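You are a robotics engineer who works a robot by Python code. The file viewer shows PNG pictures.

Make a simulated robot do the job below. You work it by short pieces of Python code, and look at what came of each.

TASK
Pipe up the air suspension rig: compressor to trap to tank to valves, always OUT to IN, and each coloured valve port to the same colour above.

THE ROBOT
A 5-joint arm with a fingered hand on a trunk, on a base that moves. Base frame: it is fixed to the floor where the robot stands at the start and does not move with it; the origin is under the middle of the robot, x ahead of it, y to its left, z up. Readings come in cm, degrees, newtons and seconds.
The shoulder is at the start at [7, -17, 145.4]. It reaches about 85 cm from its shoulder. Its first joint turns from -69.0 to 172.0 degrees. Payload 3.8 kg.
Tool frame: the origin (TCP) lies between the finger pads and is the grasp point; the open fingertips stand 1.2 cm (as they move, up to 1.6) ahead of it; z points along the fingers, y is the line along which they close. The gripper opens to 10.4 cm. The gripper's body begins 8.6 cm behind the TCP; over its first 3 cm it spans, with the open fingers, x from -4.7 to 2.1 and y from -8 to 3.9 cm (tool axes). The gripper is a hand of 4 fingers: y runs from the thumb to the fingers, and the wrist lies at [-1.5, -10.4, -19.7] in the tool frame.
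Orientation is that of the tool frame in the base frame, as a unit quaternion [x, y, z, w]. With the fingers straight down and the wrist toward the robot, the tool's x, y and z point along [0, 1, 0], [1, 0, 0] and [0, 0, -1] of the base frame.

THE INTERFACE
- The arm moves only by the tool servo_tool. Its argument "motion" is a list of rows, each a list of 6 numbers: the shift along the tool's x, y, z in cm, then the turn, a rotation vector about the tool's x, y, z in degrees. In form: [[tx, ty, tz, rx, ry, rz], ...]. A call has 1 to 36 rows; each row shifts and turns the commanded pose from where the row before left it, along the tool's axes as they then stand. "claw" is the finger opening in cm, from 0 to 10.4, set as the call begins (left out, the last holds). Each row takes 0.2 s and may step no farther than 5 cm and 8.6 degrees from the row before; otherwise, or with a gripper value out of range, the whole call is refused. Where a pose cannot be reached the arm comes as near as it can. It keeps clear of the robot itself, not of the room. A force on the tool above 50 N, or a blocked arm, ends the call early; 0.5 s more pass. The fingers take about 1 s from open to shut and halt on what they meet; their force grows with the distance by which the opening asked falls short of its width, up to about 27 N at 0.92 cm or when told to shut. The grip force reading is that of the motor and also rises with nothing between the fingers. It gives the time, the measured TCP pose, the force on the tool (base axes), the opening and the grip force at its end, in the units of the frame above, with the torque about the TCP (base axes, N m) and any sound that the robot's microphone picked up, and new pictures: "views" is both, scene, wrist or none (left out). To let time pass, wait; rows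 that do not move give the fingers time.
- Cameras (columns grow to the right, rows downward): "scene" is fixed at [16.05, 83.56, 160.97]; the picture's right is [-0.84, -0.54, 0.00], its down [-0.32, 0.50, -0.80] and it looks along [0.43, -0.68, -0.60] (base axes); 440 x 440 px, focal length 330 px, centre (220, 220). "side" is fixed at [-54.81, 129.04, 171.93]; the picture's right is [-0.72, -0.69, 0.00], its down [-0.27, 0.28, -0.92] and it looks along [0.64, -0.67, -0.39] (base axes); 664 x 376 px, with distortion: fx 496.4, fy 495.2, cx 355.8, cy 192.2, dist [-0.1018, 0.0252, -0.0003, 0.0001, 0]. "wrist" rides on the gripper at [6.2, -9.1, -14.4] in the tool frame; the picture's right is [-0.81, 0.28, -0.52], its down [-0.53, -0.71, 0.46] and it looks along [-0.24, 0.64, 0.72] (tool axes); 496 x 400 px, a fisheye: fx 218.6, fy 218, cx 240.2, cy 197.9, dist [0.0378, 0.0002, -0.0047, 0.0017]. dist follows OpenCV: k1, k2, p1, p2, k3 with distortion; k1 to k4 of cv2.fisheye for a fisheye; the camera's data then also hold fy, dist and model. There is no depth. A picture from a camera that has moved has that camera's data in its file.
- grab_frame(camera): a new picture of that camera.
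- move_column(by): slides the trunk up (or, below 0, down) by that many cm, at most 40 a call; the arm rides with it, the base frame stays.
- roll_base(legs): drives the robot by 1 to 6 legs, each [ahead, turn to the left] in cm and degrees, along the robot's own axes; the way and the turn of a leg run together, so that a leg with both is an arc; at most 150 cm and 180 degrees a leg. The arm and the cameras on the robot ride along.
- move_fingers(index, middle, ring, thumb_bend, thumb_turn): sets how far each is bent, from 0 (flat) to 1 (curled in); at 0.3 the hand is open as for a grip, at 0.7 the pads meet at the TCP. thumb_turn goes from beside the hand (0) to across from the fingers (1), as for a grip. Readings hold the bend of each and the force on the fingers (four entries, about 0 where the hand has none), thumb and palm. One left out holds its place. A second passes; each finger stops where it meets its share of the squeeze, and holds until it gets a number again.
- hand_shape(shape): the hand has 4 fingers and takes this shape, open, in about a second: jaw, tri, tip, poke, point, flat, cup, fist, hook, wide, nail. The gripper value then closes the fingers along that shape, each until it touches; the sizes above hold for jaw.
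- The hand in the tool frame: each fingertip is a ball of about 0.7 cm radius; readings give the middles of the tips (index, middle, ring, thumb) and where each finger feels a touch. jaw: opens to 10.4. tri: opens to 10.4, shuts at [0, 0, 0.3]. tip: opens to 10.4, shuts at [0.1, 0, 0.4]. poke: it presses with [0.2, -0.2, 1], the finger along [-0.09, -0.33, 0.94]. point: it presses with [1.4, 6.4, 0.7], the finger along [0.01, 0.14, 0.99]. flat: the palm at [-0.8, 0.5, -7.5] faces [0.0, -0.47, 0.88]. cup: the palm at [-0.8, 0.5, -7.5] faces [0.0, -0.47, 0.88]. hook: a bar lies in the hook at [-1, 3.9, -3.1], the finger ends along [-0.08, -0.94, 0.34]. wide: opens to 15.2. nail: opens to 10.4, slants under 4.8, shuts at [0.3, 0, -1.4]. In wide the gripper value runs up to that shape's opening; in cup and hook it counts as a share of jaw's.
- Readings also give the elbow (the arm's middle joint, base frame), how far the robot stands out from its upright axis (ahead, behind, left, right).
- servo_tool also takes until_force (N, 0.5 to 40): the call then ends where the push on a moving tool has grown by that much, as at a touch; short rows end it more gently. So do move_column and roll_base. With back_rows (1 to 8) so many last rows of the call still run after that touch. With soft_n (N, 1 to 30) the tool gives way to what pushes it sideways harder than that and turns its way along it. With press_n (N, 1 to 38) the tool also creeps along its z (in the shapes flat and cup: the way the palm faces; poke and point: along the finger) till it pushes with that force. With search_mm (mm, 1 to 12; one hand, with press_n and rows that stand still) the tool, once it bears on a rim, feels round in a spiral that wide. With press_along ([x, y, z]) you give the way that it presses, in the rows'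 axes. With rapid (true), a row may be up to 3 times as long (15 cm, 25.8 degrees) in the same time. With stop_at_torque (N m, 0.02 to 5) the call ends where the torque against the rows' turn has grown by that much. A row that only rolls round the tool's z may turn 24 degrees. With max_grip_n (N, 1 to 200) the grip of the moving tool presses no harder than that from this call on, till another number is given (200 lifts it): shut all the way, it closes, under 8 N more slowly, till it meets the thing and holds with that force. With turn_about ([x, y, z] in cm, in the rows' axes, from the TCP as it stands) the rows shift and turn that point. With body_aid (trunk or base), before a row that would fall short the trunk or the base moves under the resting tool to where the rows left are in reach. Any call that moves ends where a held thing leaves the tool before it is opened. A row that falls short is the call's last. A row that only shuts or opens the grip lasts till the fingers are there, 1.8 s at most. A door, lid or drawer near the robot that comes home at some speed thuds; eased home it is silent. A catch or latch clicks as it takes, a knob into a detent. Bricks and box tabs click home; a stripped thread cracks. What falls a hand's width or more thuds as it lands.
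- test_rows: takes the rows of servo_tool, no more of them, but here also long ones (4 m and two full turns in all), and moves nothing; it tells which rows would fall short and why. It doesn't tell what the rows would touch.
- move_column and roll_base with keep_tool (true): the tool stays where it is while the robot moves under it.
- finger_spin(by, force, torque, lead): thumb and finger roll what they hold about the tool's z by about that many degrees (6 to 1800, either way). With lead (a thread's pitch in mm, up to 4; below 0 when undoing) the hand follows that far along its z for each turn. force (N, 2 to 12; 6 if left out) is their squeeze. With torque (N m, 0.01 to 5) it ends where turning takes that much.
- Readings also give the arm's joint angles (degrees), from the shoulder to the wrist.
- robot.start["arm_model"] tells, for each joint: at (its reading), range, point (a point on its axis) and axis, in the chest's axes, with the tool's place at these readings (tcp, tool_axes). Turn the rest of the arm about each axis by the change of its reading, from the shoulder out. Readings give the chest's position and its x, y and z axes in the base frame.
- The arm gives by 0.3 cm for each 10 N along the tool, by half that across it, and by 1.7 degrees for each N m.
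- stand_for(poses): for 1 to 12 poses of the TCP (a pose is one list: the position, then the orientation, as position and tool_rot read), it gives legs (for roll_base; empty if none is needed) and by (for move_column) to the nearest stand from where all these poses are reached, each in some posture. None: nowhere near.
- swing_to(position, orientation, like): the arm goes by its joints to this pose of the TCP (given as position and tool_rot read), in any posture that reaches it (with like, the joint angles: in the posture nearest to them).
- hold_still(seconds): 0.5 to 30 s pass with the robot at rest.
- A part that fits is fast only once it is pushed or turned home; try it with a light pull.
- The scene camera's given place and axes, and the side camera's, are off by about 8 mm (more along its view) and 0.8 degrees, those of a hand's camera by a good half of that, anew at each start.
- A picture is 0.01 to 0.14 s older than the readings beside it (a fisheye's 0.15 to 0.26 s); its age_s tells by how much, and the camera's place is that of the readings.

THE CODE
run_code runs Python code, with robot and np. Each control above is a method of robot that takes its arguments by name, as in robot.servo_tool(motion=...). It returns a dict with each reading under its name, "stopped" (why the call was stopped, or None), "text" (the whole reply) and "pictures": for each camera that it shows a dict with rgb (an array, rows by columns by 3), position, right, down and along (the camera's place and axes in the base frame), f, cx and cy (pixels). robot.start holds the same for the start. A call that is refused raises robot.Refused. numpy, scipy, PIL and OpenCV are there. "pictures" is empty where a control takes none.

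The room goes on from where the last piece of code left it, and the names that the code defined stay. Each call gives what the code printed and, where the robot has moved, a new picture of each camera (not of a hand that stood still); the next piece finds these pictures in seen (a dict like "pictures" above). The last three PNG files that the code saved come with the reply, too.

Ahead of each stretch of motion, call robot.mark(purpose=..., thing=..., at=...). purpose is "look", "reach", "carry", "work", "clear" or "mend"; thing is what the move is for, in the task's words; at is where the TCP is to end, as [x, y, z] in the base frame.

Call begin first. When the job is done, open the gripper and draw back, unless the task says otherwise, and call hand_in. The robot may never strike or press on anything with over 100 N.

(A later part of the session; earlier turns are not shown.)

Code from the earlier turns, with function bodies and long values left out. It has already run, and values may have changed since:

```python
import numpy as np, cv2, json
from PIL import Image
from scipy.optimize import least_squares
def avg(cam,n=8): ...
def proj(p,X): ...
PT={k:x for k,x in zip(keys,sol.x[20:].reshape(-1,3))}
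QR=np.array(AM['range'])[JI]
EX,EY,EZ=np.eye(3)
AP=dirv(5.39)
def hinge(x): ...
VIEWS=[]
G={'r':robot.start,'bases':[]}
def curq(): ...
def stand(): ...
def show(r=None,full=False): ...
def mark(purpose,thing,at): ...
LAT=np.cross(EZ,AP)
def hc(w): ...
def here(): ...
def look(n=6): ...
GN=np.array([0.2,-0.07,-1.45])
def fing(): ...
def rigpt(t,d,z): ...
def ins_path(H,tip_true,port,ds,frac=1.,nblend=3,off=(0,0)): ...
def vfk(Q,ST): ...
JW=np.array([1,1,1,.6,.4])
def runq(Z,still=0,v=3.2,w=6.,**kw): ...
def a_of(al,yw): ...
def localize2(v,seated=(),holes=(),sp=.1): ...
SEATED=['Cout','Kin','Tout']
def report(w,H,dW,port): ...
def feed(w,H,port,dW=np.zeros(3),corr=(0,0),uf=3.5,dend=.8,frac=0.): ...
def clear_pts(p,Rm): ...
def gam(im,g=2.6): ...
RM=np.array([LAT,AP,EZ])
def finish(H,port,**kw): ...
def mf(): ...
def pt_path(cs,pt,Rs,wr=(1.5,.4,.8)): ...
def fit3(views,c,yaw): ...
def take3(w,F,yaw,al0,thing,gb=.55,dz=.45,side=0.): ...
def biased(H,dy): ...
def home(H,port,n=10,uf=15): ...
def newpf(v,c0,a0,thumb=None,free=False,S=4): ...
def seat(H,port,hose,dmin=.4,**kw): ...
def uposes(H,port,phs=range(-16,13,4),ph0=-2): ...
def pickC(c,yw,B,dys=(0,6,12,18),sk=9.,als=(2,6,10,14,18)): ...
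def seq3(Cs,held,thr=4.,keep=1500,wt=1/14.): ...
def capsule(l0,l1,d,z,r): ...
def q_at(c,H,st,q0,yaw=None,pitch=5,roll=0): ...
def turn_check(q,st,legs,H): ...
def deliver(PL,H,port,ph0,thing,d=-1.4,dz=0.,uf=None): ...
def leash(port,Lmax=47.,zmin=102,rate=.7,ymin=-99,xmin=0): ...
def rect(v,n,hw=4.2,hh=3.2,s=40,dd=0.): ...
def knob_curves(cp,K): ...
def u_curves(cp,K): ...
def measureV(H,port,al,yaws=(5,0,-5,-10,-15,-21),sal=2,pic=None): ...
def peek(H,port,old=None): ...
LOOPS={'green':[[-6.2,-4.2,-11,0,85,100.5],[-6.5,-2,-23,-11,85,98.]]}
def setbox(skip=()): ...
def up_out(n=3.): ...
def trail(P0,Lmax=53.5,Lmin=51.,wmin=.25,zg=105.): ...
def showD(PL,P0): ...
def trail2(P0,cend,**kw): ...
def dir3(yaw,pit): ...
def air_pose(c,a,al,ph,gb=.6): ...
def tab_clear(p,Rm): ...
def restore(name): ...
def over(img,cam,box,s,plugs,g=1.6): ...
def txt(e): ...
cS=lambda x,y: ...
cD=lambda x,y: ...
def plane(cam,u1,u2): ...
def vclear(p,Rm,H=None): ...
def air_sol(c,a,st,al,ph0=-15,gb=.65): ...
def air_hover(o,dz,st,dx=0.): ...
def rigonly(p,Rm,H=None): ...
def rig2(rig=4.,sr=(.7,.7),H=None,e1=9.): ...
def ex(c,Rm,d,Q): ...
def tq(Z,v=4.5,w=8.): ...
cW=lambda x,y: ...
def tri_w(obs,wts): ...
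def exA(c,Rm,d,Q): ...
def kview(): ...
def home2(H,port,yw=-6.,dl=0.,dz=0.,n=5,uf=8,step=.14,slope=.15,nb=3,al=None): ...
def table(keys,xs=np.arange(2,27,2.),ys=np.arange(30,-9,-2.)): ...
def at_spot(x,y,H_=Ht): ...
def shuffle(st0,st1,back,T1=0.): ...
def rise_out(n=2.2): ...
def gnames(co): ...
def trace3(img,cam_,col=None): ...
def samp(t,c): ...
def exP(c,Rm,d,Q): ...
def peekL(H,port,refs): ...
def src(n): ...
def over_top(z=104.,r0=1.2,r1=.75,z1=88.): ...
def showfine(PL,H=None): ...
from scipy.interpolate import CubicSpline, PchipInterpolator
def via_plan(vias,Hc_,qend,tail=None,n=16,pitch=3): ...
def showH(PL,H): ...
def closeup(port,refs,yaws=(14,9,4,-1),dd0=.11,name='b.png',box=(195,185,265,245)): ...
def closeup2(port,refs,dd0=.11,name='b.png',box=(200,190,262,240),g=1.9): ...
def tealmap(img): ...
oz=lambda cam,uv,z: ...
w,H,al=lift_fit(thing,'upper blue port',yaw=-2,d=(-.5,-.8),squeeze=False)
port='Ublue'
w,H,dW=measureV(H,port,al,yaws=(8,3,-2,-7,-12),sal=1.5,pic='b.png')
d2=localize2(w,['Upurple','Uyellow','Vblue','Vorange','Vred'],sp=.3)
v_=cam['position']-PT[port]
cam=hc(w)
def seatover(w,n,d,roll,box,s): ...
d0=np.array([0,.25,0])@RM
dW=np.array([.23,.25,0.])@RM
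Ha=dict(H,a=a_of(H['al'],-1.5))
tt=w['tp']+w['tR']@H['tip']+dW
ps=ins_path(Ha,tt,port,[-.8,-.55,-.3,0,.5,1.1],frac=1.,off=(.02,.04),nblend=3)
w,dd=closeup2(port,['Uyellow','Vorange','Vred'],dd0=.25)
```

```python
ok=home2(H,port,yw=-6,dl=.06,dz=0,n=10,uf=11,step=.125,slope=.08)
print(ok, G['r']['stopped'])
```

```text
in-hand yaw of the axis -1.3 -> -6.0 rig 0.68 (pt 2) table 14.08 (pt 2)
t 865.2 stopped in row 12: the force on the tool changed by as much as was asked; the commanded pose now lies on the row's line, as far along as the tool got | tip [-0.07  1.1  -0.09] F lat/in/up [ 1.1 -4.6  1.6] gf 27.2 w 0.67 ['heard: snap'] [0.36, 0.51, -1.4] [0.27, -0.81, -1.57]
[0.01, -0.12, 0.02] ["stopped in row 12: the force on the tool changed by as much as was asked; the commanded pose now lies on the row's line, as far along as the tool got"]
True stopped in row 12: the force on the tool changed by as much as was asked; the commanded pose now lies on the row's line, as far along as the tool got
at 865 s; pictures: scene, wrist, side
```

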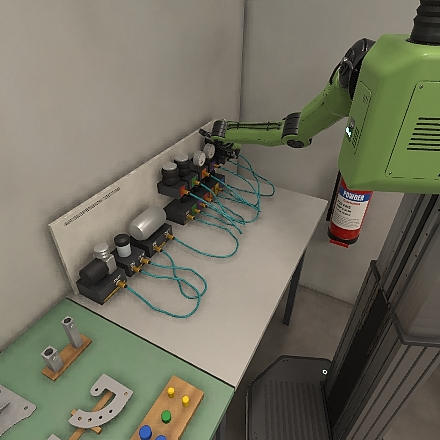

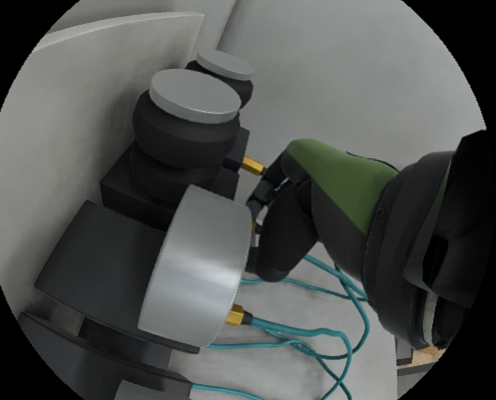

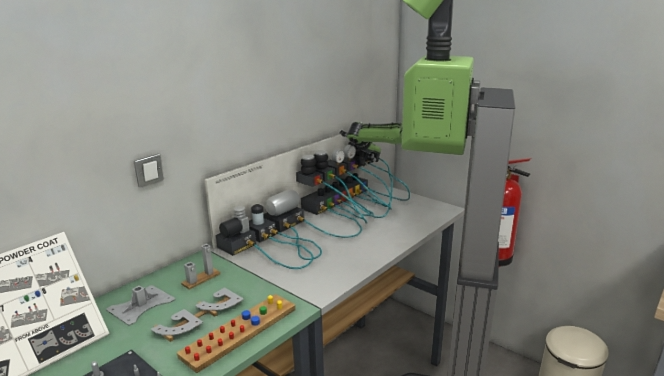

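```python
print(finish(H,port,claw=2.3,back=1.3,up=.8)); print(len(SEATED),SEATED)
LOOPS['blue']=[[-29,-25.5,-12,0,97,100.6],[-33,-22,-27,-12,85,99.3]]
setbox()
st=stand(); p0,R0=here(); c0=p0+R0@GN
# retreat: up, then back toward the robot with the camera facing the rig
def ret_q(c,q0,look_at=None):
    def f(q):
        p,Rm=vfk(q,st); r_=[(p[0]+Rm[0]@GN-c)/.1,(q-q0)*JW/25,hinge(10-np.minimum(q-QR[:,0],QR[:,1]-q))**2/4]
        if look_at is not None:
            cp=p[0]+Rm[0]@np.array([6.2,-9.1,-14.4]); ax=Rm[0]@np.array([.35,.55,.76]); d=look_at-cp; r_.append(np.degrees(np.arccos(np.clip(ax@d/np.linalg.norm(d)/np.linalg.norm(ax),-1,1)))[None]/6)
        return np.concatenate(r_)
    return least_squares(f,q0,x_scale=10).x
Qs=[curq()]
for c_,la in ((c0-1.2*AP+2.6*EZ,None),(c0-5*AP+6*EZ+.5*LAT,None),(c0-13*AP+9*EZ+3*LAT,None),(np.array([57,-14,111.]),rigpt(-15,0,93)),(np.array([50,-9,112.]),rigpt(-15,0,93))):
    Qs.append(ret_q(c_,Qs[-1],la))
Qs=np.array(Qs); p,Rm=vfk(Qs,st); cr,ct=vclear(p,Rm); print(np.round(np.c_[p+Rm@GN,cr.min(1),rigonly(p,Rm).min(1),np.degrees(np.arctan2(Rm[:,1,0],Rm[:,0,0])),np.degrees(np.arcsin(Rm[:,2,0])),Qs],1))
```

```text
t 866.6 None | tip [-0.04  0.63  0.02] F lat/in/up [1.9 6.8 1.2] gf 27.6 w 0.62 [] [0.38, 0.51, -1.51] [0.47, -0.79, -1.53]
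t 869.8 stop None p [ 80.86 -23.07  99.  ] F [-0.8, -0.9, 0.7] T [-0.02, 0.0, -0.01] w 2.41 gf 0.2 q [  8.8  45.3  65.9 -85.  111. ] st [ 17.13  15.91  28.54 146.05] fkerr [-0.11 -0.04 -0.03] [-0.02 -0.06  0.09]
   > joints allow a turn about the tool's z of: [40.0, -10.0]
True
18 ['Cout', 'Kin', 'Tout', 'Tin', 'Vblue', 'Vyellow', 'Vorange', 'Vred', 'Vpurple', 'Vgreen', 'Ugreen', 'Vin', 'Kout', 'Ured', 'Uyellow', 'Upurple', 'Uorange', 'Ublue']
[[  80.9  -22.8  100.5   -0.9    3.1    0.1   10.     8.8   45.3   65.9  -85.   111. ]
 [  79.7  -22.9  103.1    1.3    4.2   -3.1    5.8   10.    46.5   68.9  -94.7  109. ]
 [  75.8  -22.7  106.5    4.4    5.6   10.5  -14.     4.9   49.8   79.8 -105.7   87.1]
 [  67.7  -20.9  109.5    8.5   11.7   77.4  -54.6  -19.5   58.4  109.1 -105.9   39.2]
 [  57.2  -14.1  110.8   10.3   22.2  120.1  -51.2  -40.9   63.4  138.2 -107.9   35.2]
 [  51.5  -10.   109.3    8.6   28.   179.3  -23.4  -36.2   44.1  143.8 -111.9  -29. ]]
at 870 s; pictures: scene, wrist, side
```

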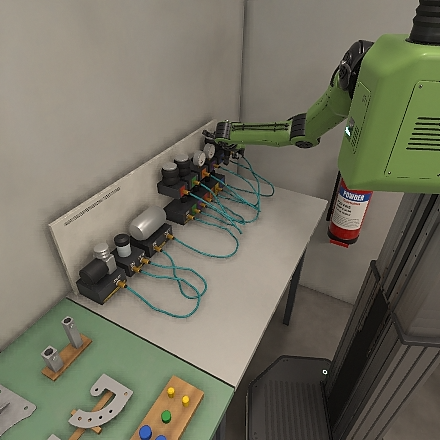

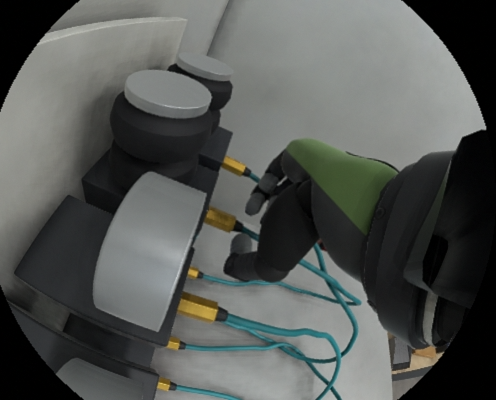

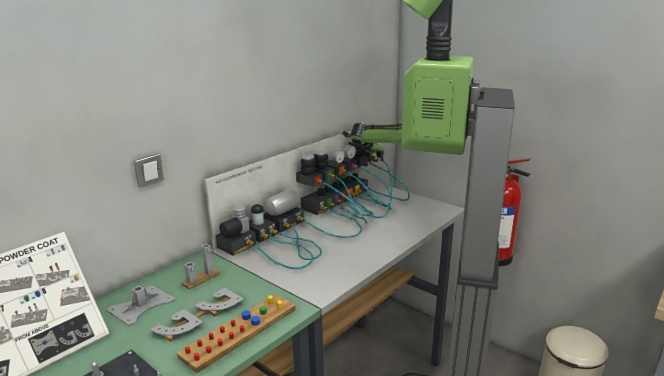

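```python
Hn=dict(H,a=a_of(8,0),tip=GN+a_of(8,0)*.1)
q=curq(); Qs=[q]
for c_,y_,pt_ in (((79.7,-22.9,103.1),2,0),((75.8,-22.4,106),8,0),((68,-19.5,108.3),27,0),((59.5,-14,108.8),55,0),((52,-8,108),82,0)):
    q=q_at(np.array(c_,float),Hn,st,q,yaw=y_,pitch=pt_); Qs.append(q)
Qs=np.array(Qs); p,Rm=vfk(Qs,st); c=p+Rm@GN
s_=np.r_[0,np.cumsum(np.linalg.norm(np.diff(c,axis=0),axis=1)+.1*np.abs(np.diff(Qs,axis=0)).max(1))]
Z=CubicSpline(s_,Qs,bc_type='natural')(np.linspace(0,s_[-1],14))
PL=dict(A=None,B=Z,legs=None,st0=st,st1=st,hi=st[3],colfirst=False); showH(PL,Hn); tq(Z)
cp=p[-1]+Rm[-1]@np.array([6.2,-9.1,-14.4]); cm2=dict(hc(w),position=cp,right=Rm[-1]@np.array([-.81,.28,-.52]),down=Rm[-1]@np.array([-.53,-.71,.46]),along=Rm[-1]@np.array([-.24,.64,.72]))
print({n:np.round(proj(cm2,PT[n])).ravel().tolist() for n in ('Ured','Uorange','Uyellow','Vin','Vred','Vblue')})
```

```text
[[  80.9  -22.8  100.5  -27.5   -4.2   -0.9    1.     3.1   14.3   -0.9    2.1    7.     8.8   45.3   65.9  -85.   111. ]
 [  79.3  -22.9  103.7  -27.4   -5.9    1.8    2.     4.9   17.3    0.4   -0.9   11.4    5.    48.1   74.8  -93.4  109.1]
 [  76.5  -22.6  105.7  -26.9   -8.6    3.5    2.     7.3   19.     2.1   -1.4   15.7   -2.5   50.9   85.8  -99.7  111.9]
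 [  73.4  -21.6  106.9  -25.7  -11.7    4.5    2.    10.    20.1    5.8   -1.9   19.1  -11.1   53.6   96.8 -103.8  115.2]
 [  70.2  -20.5  107.7  -24.2  -14.7    5.6    2.    13.4   20.8   11.    -2.7   21.4  -20.2   56.8  107.  -106.   118.8]
 [  67.2  -19.1  108.5  -22.6  -17.5    7.     2.    17.1   21.5   17.    -2.2   22.5  -29.9   60.9  116.5 -106.1  124.7]
 [  64.3  -17.3  109.   -20.5  -20.2    7.8    2.    19.6   22.1   23.4   -1.1   21.5  -39.9   66.   125.2 -104.6  132.4]
 [  61.2  -15.1  109.   -18.1  -23.2    7.9    2.    21.9   22.2   30.2   -2.6   18.3  -48.3   70.1  132.4 -102.7  136.7]
 [  58.   -13.2  108.6  -15.9  -26.2    8.3    2.    23.8   22.1   38.4   -8.9   14.3  -53.3   71.5  137.7 -101.5  131.8]
 [  55.3  -12.1  108.2  -14.6  -28.8    8.8    0.    25.1   21.9   49.9  -19.9    9.5  -54.1   69.5  140.9 -101.7  115.9]
 [  53.3  -11.5  107.9  -13.8  -30.7    9.1    0.    25.8   22.1   67.1  -33.4    1.8  -51.6   64.7  142.4 -103.    90.9]
 [  52.   -11.   107.7  -13.3  -32.     8.8    3.    26.5   21.7   94.8  -44.7  -10.8  -46.6   57.8  142.6 -105.1   59.1]
 [  51.6  -10.1  107.6  -12.3  -32.3    7.4    4.    26.5   21.2  133.7  -45.6  -27.8  -39.9   49.5  142.1 -107.7   22.8]
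 [  52.2   -8.1  107.6  -10.4  -31.6    6.7    4.    25.9   19.7  168.9  -33.7  -46.   -32.3   40.5  141.1 -110.7  -15.7]]
25 every row is in reach
fingertips at the last pose, as now bent (base frame): [[53.4, -7.4, 106.3], [52.9, -5.7, 110.0], [54.2, -5.6, 111.5], [51.2, -8.8, 109.0]]
{'Ured': [393.0, 124.0], 'Uorange': [360.0, 193.0], 'Uyellow': [313.0, 269.0], 'Vin': [340.0, 113.0], 'Vred': [317.0, 169.0], 'Vblue': [295.0, 216.0]}
at 870 s; pictures: scene, wrist, side
```

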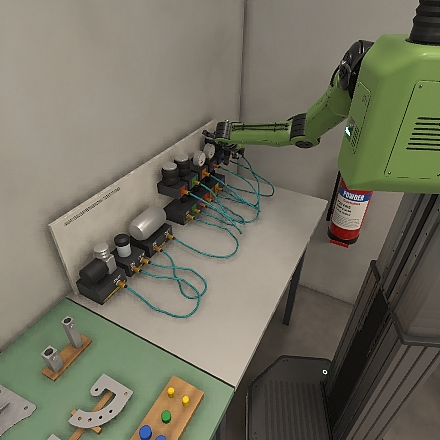

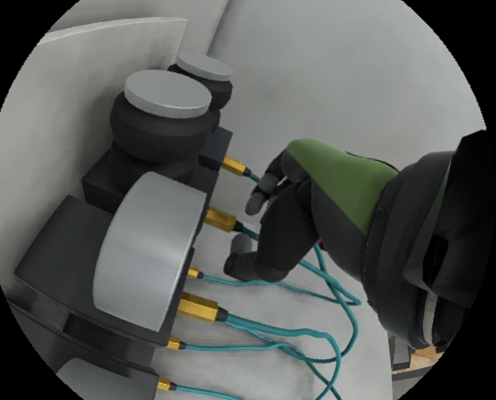

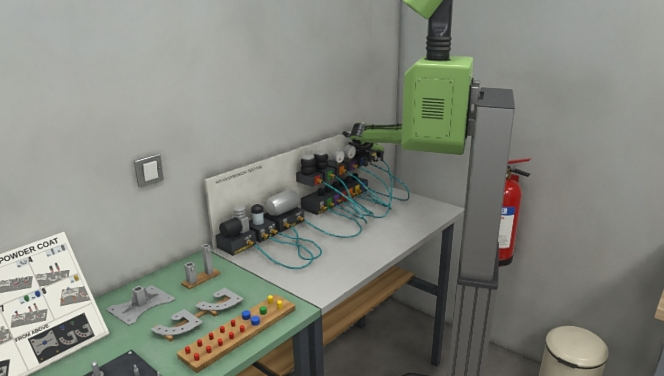

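```python
q=curq(); Qs=[q]
for c_ in ((79.7,-22.9,103.1),(75.8,-22.6,106.2),(69.5,-21.5,109),(62.5,-19.5,111.5)):
    q=ret_q(np.array(c_,float),np.r_[q[:4],111]) if 0 else q_at(np.array(c_,float),Hn,st,q,yaw=8,pitch=0); Qs.append(q)
Qs=np.array(Qs); p,Rm=vfk(Qs,st); c=p+Rm@GN
s_=np.r_[0,np.cumsum(np.linalg.norm(np.diff(c,axis=0),axis=1)+.1*np.abs(np.diff(Qs,axis=0)).max(1))]
Z=CubicSpline(s_,Qs,bc_type='natural')(np.linspace(0,s_[-1],11))
PL=dict(A=None,B=Z,legs=None,st0=st,st1=st,hi=st[3],colfirst=False); showH(PL,Hn)
pz,Rz=vfk(Z,st); assert vclear(pz,Rz)[0].min(1)[2:].min()>2.5 and np.abs(Z[:,4]).max()<165
mark('clear','plug in the upper blue port',pz[-1])
runq(Z,still=1,claw=3.6); show(); fing()
```

```text
[[  80.9  -22.8  100.5  -27.5   -4.2   -0.9    1.     3.1   14.3   -0.9    2.1    7.     8.8   45.3   65.9  -85.   111. ]
 [  80.   -22.9  102.6  -27.5   -5.1    0.8    2.     4.3   16.2    4.1   -0.3   10.6    4.5   47.7   73.3  -88.3  107.7]
 [  78.6  -22.8  104.3  -27.3   -6.5    2.3    2.     5.9   17.8    5.4   -1.6   13.5    0.5   49.8   80.1  -92.9  108. ]
 [  76.7  -22.7  105.7  -27.    -8.4    3.5    2.     7.4   19.1    4.2   -1.5   16.1   -3.6   51.5   86.4  -98.2  111.3]
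 [  74.6  -22.4  106.8  -26.5  -10.5    4.4    2.     9.1   20.     3.8   -1.    18.5   -8.3   53.2   92.9 -102.6  114.9]
 [  72.5  -22.   107.7  -25.9  -12.5    5.2    2.    11.1   20.8    5.4   -0.7   20.9  -13.8   55.3   99.6 -105.5  118.2]
 [  70.4  -21.6  108.6  -25.4  -14.6    6.2    2.    13.4   21.6    8.1   -0.4   23.2  -20.3   58.   106.2 -107.3  122. ]
 [  68.4  -21.4  109.5  -25.   -16.6    7.8    2.    16.1   22.4   11.3    0.2   25.6  -27.6   61.7  112.5 -108.3  127.2]
 [  66.5  -21.2  110.5  -24.6  -18.5    8.7    2.    18.4   23.2   15.     1.1   27.6  -35.7   66.3  118.3 -108.6  134. ]
 [  64.6  -20.6  111.2  -23.8  -20.3    9.4    2.    20.2   23.9   19.1    1.9   28.7  -44.2   71.5  123.7 -108.6  141.8]
 [  62.5  -19.5  111.5  -22.6  -22.3    9.7    2.    22.2   24.2   23.5    2.2   28.2  -53.    77.1  129.1 -108.3  150.1]]
Traceback (most recent call last):
  File "code498", line 8, in <module>
    pz,Rz=vfk(Z,st); assert vclear(pz,Rz)[0].min(1)[2:].min()>2.5 and np.abs(Z[:,4]).max()<165
                            ^^^^^^^^^^^^^^^^^^^^^^^^^^^^^^^^^^^^^^^^^^^^^^^^^^^^^^^^^^^^^^^^^^
AssertionError
at 870 s; pictures: none, as the robot has not moved
```

```python
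mark('clear','plug in the upper blue port',pz[-2])
runq(Z[:-1],still=1,claw=3.6); show(); fing()
sc=avg('scene',16); sd=avg('side',16); w=look(12)
Image.fromarray(cv2.resize(gam(sc['rgb'][125:330,70:300],1.25),None,fx=5,fy=5,interpolation=cv2.INTER_CUBIC).astype(np.uint8)).save('a.png')
Image.fromarray(cv2.resize(gam(sd['rgb'][135:280,205:425],1.1),None,fx=5,fy=5,interpolation=cv2.INTER_CUBIC).astype(np.uint8)).save('b.png')
Image.fromarray(cv2.resize(gam(w['rgb'],1.3),None,fx=2.4,fy=2.4,interpolation=cv2.INTER_CUBIC).astype(np.uint8)).save('c.png')
```

```text
rows 10 clear [ 3.1  14.35] every row is in reach
t 872.0 stop None p [ 64.91 -21.26 110.07] F [0.1, 0.1, 0.2] T [0.0, -0.03, 0.03] w 3.64 gf 0.0 q [ -44.2   71.6  123.9 -108.8  141.9] st [ 17.13  15.91  28.54 146.05] fkerr [ 0.04 -0.01  0.05] [-0.02 -0.09 -0.08]
   > joints allow a turn about the tool's z of: [0.0, -10.0]
ff [0.0, 0.1, 0.0, 0.1, 0.0, 0.0] tips [[0.2, 2.5, -1.43], [-0.83, -0.4, -4.69], [-2.47, -0.71, -5.41], [0.1, -2.59, -1.55]] bend [0.67, 0.93, 0.95, 0.46, 1.0]
at 872 s; pictures: scene, wrist, side, a.png, b.png, c.png
```

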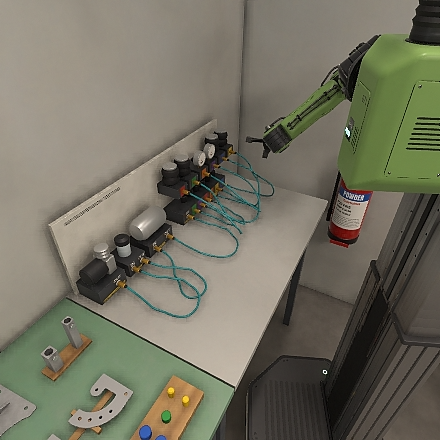

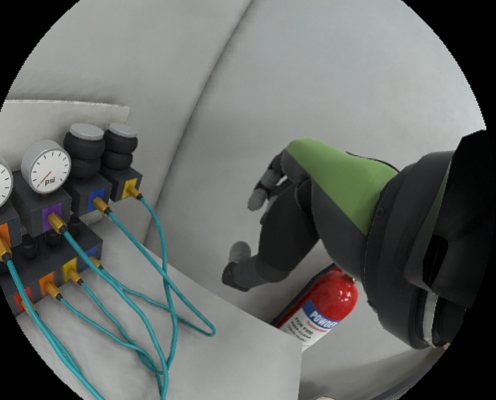

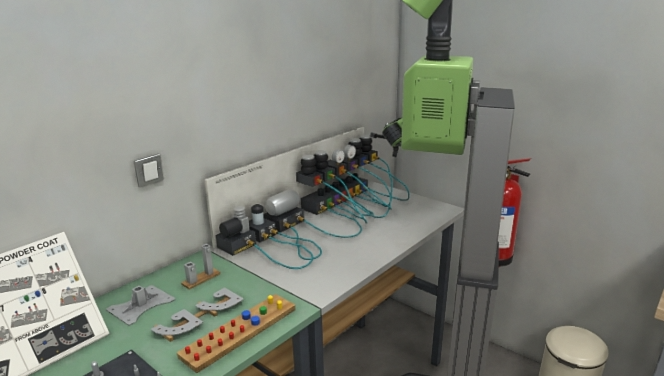

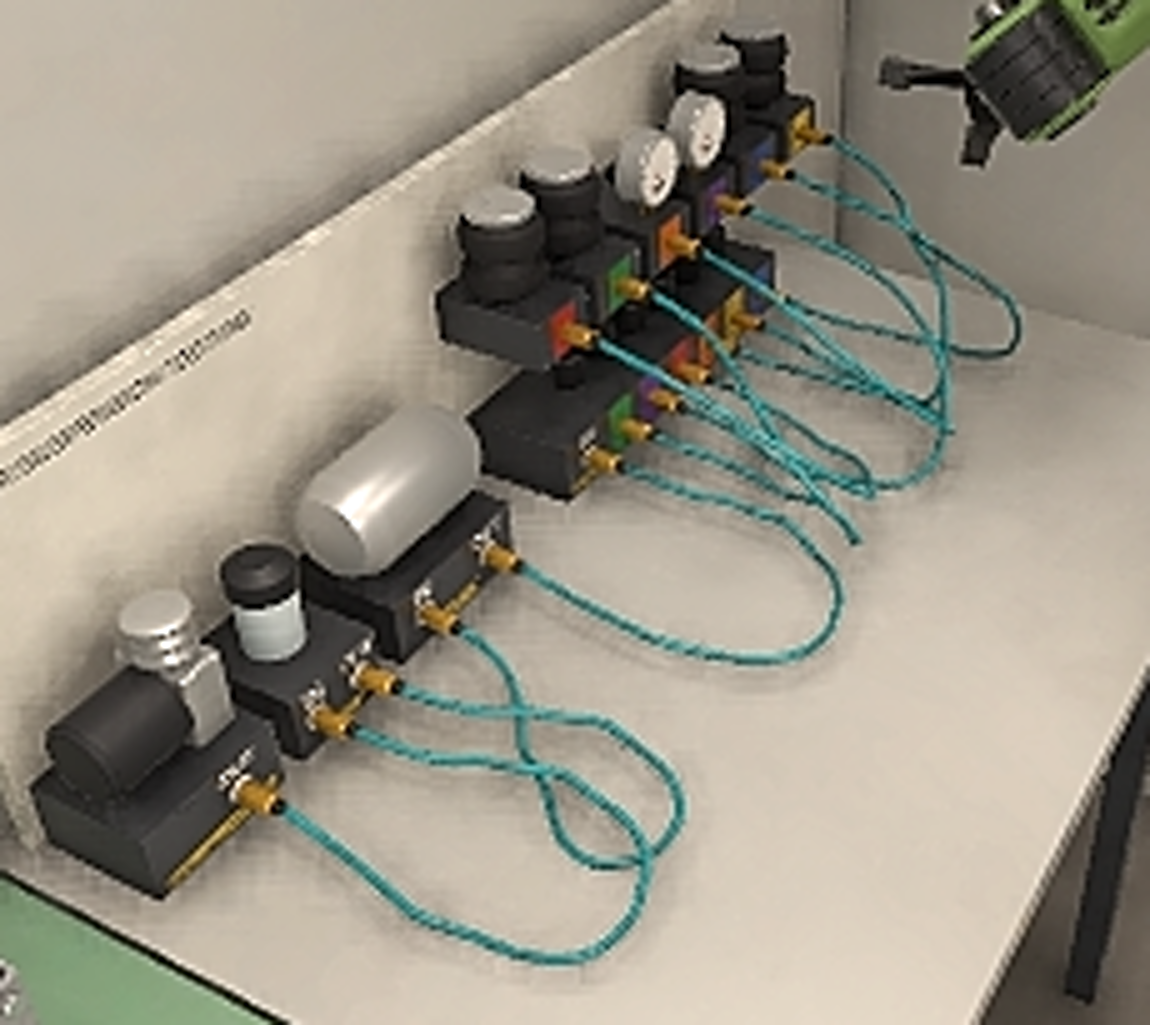

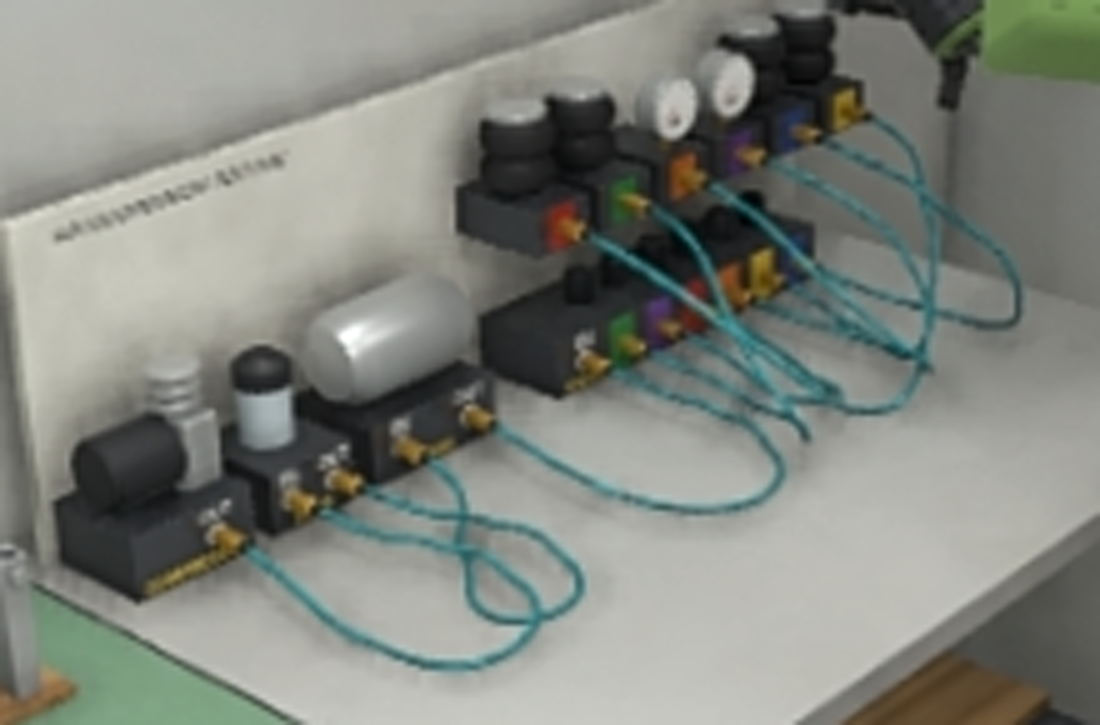

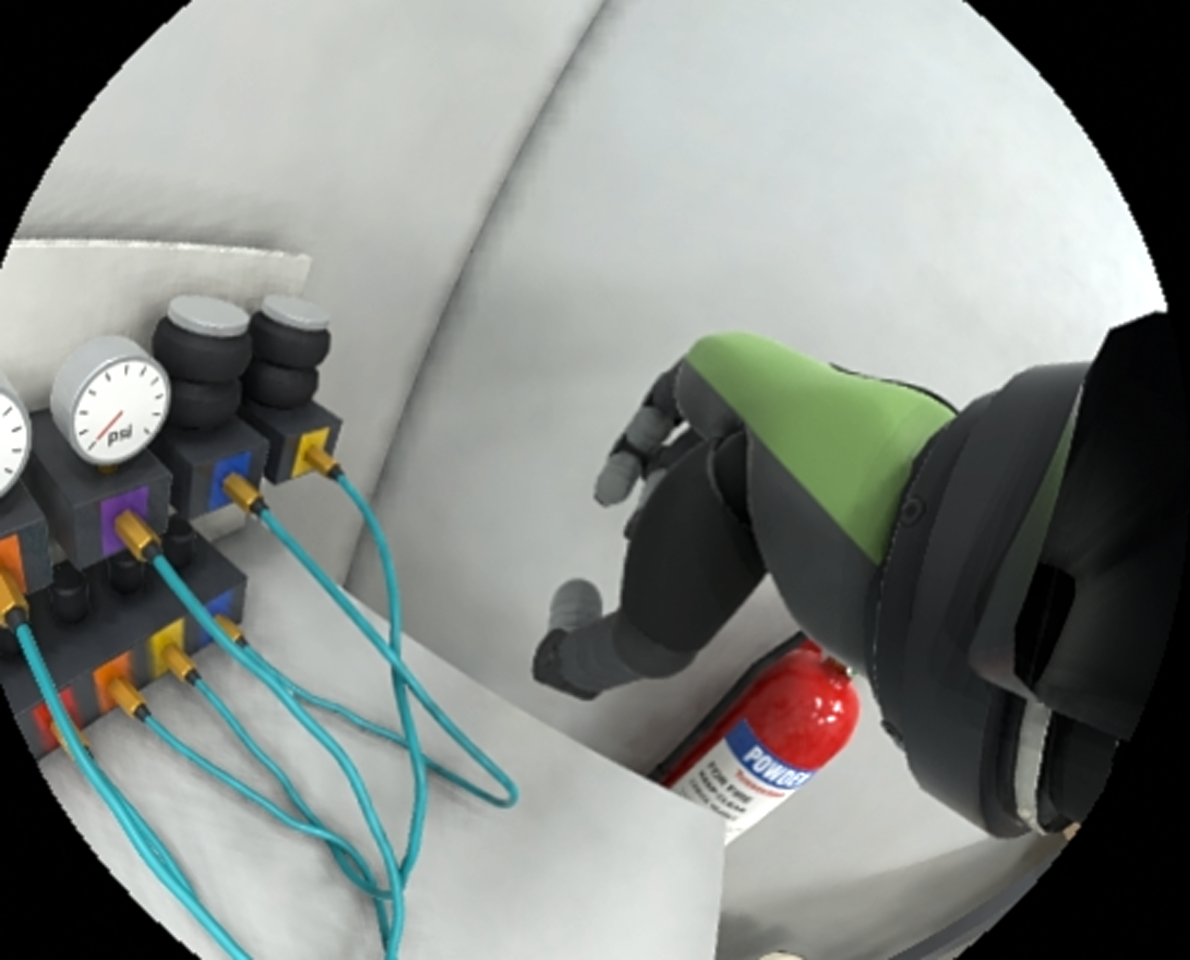

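```python
w=look(30)
def zz(v,c,hw=34,s=9,g=1.1):
    uv=proj(hc(v),c).ravel().round().astype(int); im=np.pad(v['rgb'],((60,60),(60,60),(0,0)))[uv[1]+60-hw:uv[1]+60+hw,uv[0]+60-hw:uv[0]+60+hw]
    a=cv2.resize(im.astype(np.float32),None,fx=s,fy=s,interpolation=cv2.INTER_CUBIC); b=cv2.GaussianBlur(a,(0,0),s*1.2); return np.clip(gam(np.clip(a+1.0*(a-b),0,255).astype(np.uint8),g),0,255).astype(np.uint8)
cx_=np.array([68.5,-16.5,85.8])
print([(i,v[1]['time_s']) for i,v in enumerate(VIEWS)][-32:])
byt=lambda t:[v for v,r in VIEWS if abs(r['time_s']-t)<.6][-1]
Image.fromarray(np.vstack([np.hstack([zz(w,cx_),zz(byt(858.8),cx_)]),np.hstack([zz(byt(862.3),cx_),zz(byt(813),cx_)])])).save('a.png')
```

```text
[(188, 779.7), (189, 794.3), (190, 794.3), (191, 798.9), (192, 804.2), (193, 807.0), (194, 808.4), (195, 808.4), (196, 809.8), (197, 811.7), (198, 813.0), (199, 815.0), (200, 816.6), (201, 828.6), (202, 828.6), (203, 831.6), (204, 832.7), (205, 834.3), (206, 836.2), (207, 837.9), (208, 838.8), (209, 841.3), (210, 843.2), (211, 845.5), (212, 847.5), (213, 849.5), (214, 852.7), (215, 858.8), (216, 858.8), (217, 862.3), (218, 872.0), (219, 872.0)]
at 872 s; pictures: a.png
```

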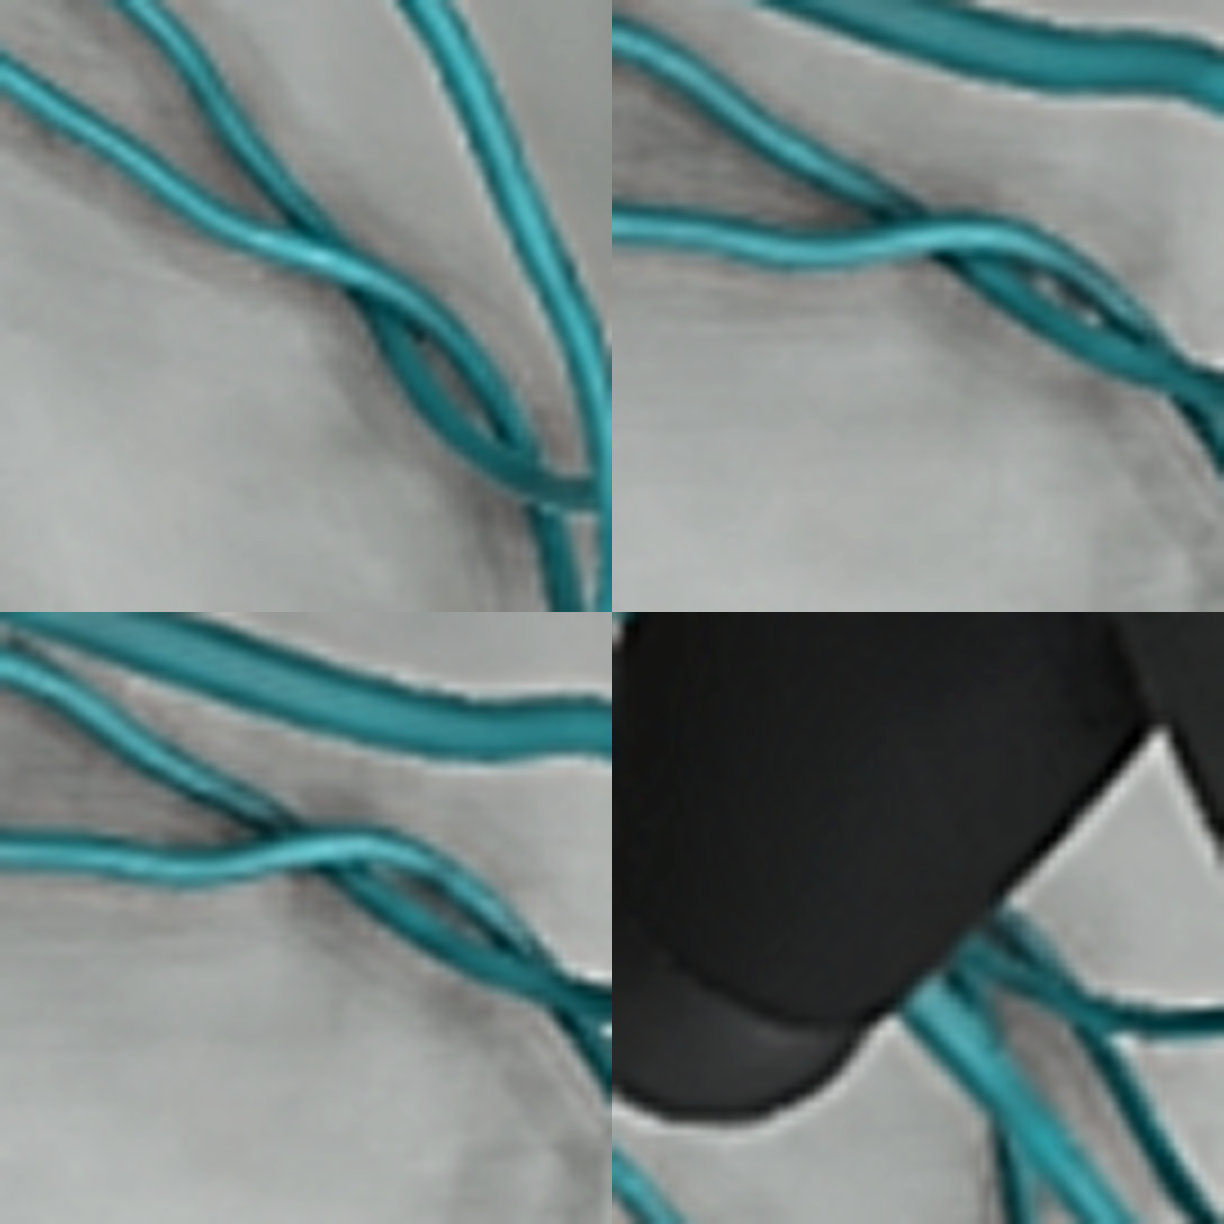

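```python
P0_=robot.start['pictures']
a0=P0_['scene']['rgb']; b0=P0_['side']['rgb']
top=np.hstack([a0,sc['rgb'].astype(np.uint8)]); bot=np.hstack([b0,sd['rgb'].astype(np.uint8)])
top=np.pad(top,((0,0),(0,bot.shape[1]-top.shape[1]),(0,0)))
Image.fromarray(np.vstack([top,bot]).astype(np.uint8)).save('a.png')
v1=byt(816.6); v2=byt(852.7)
Image.fromarray(cv2.resize(gam(v1['rgb'][200:400,130:380],1.15),None,fx=4.5,fy=4.5,interpolation=cv2.INTER_CUBIC).astype(np.uint8)).save('b.png')
Image.fromarray(cv2.resize(gam(sc['rgb'][180:245,175:270],1.15),None,fx=12,fy=12,interpolation=cv2.INTER_CUBIC).astype(np.uint8)).save('c.png')
```

```text
at 872 s; pictures: a.png, b.png, c.png
```

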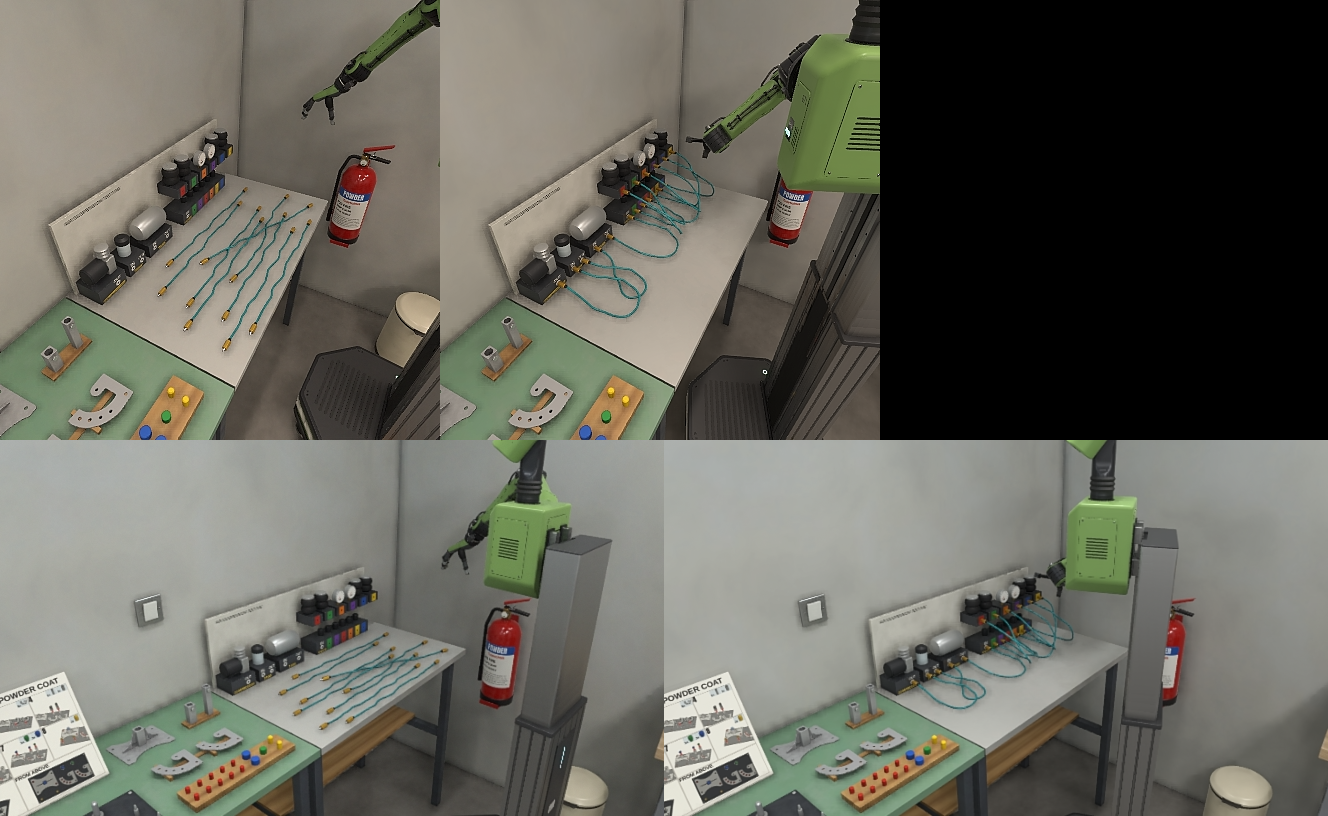

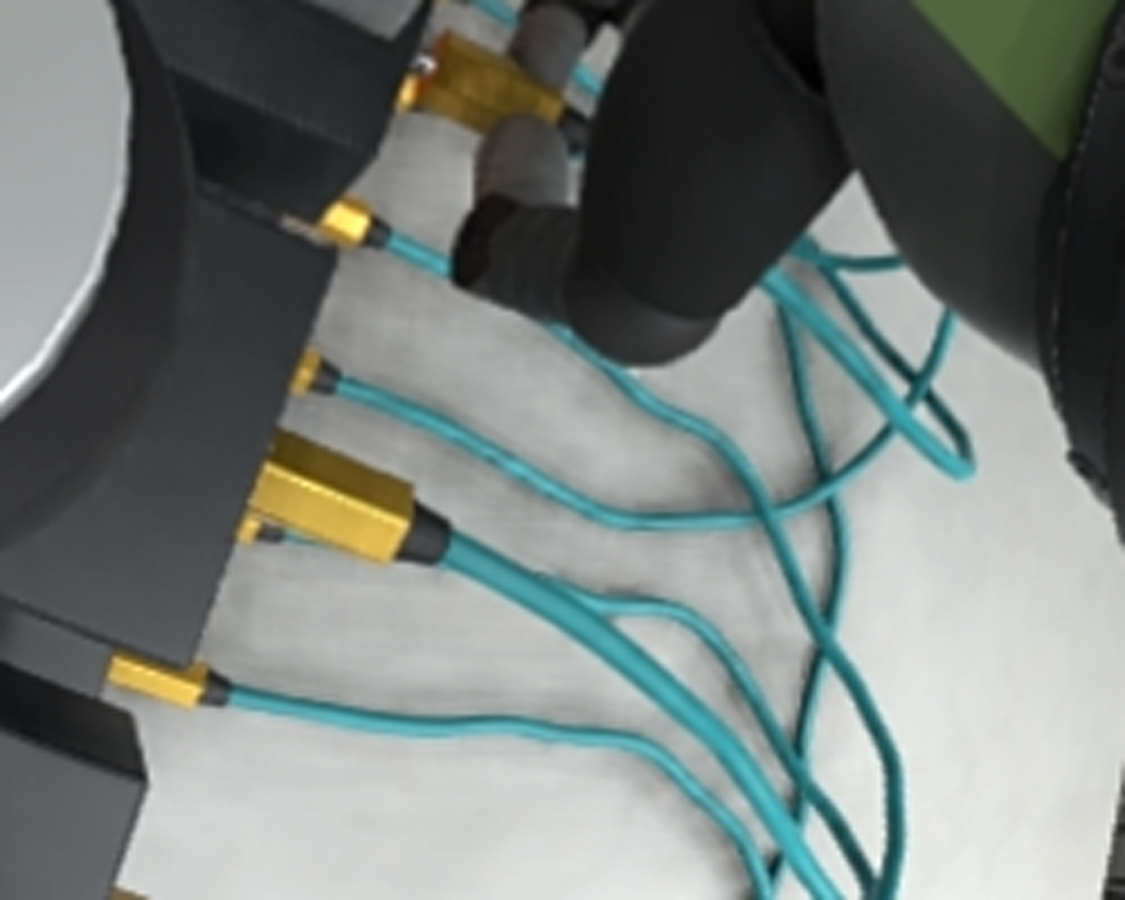

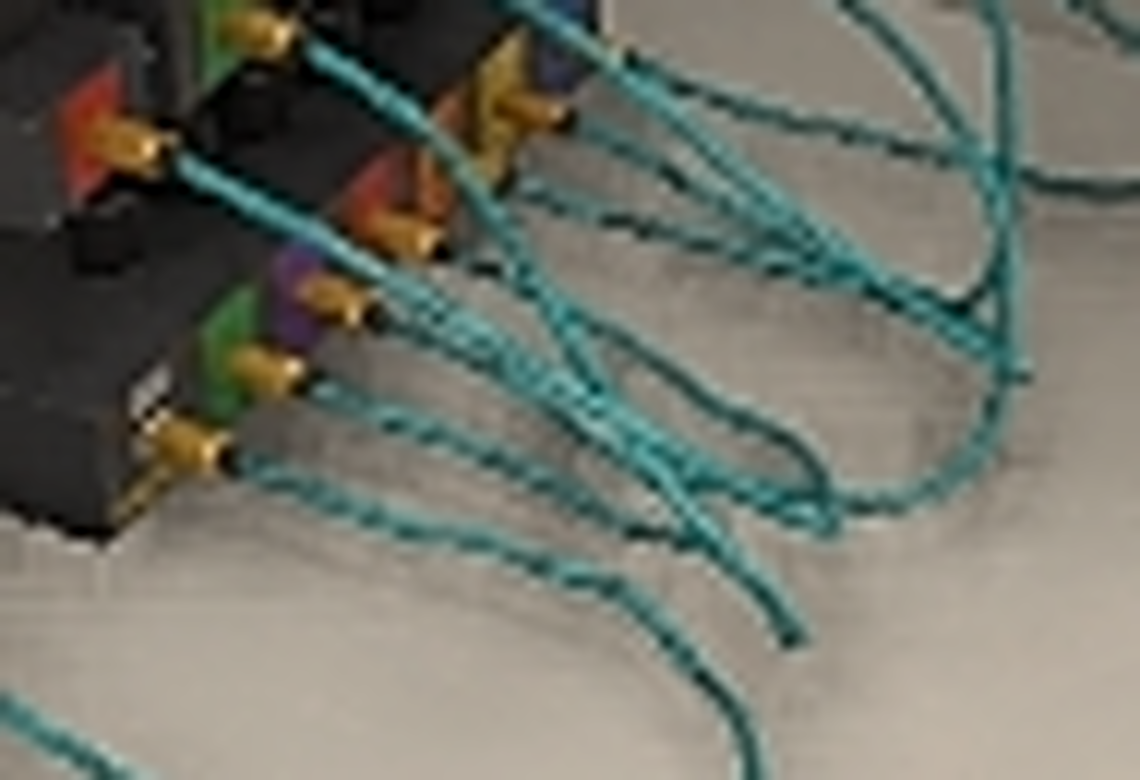

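Request:
hand_in()

```text
Handed in.
```

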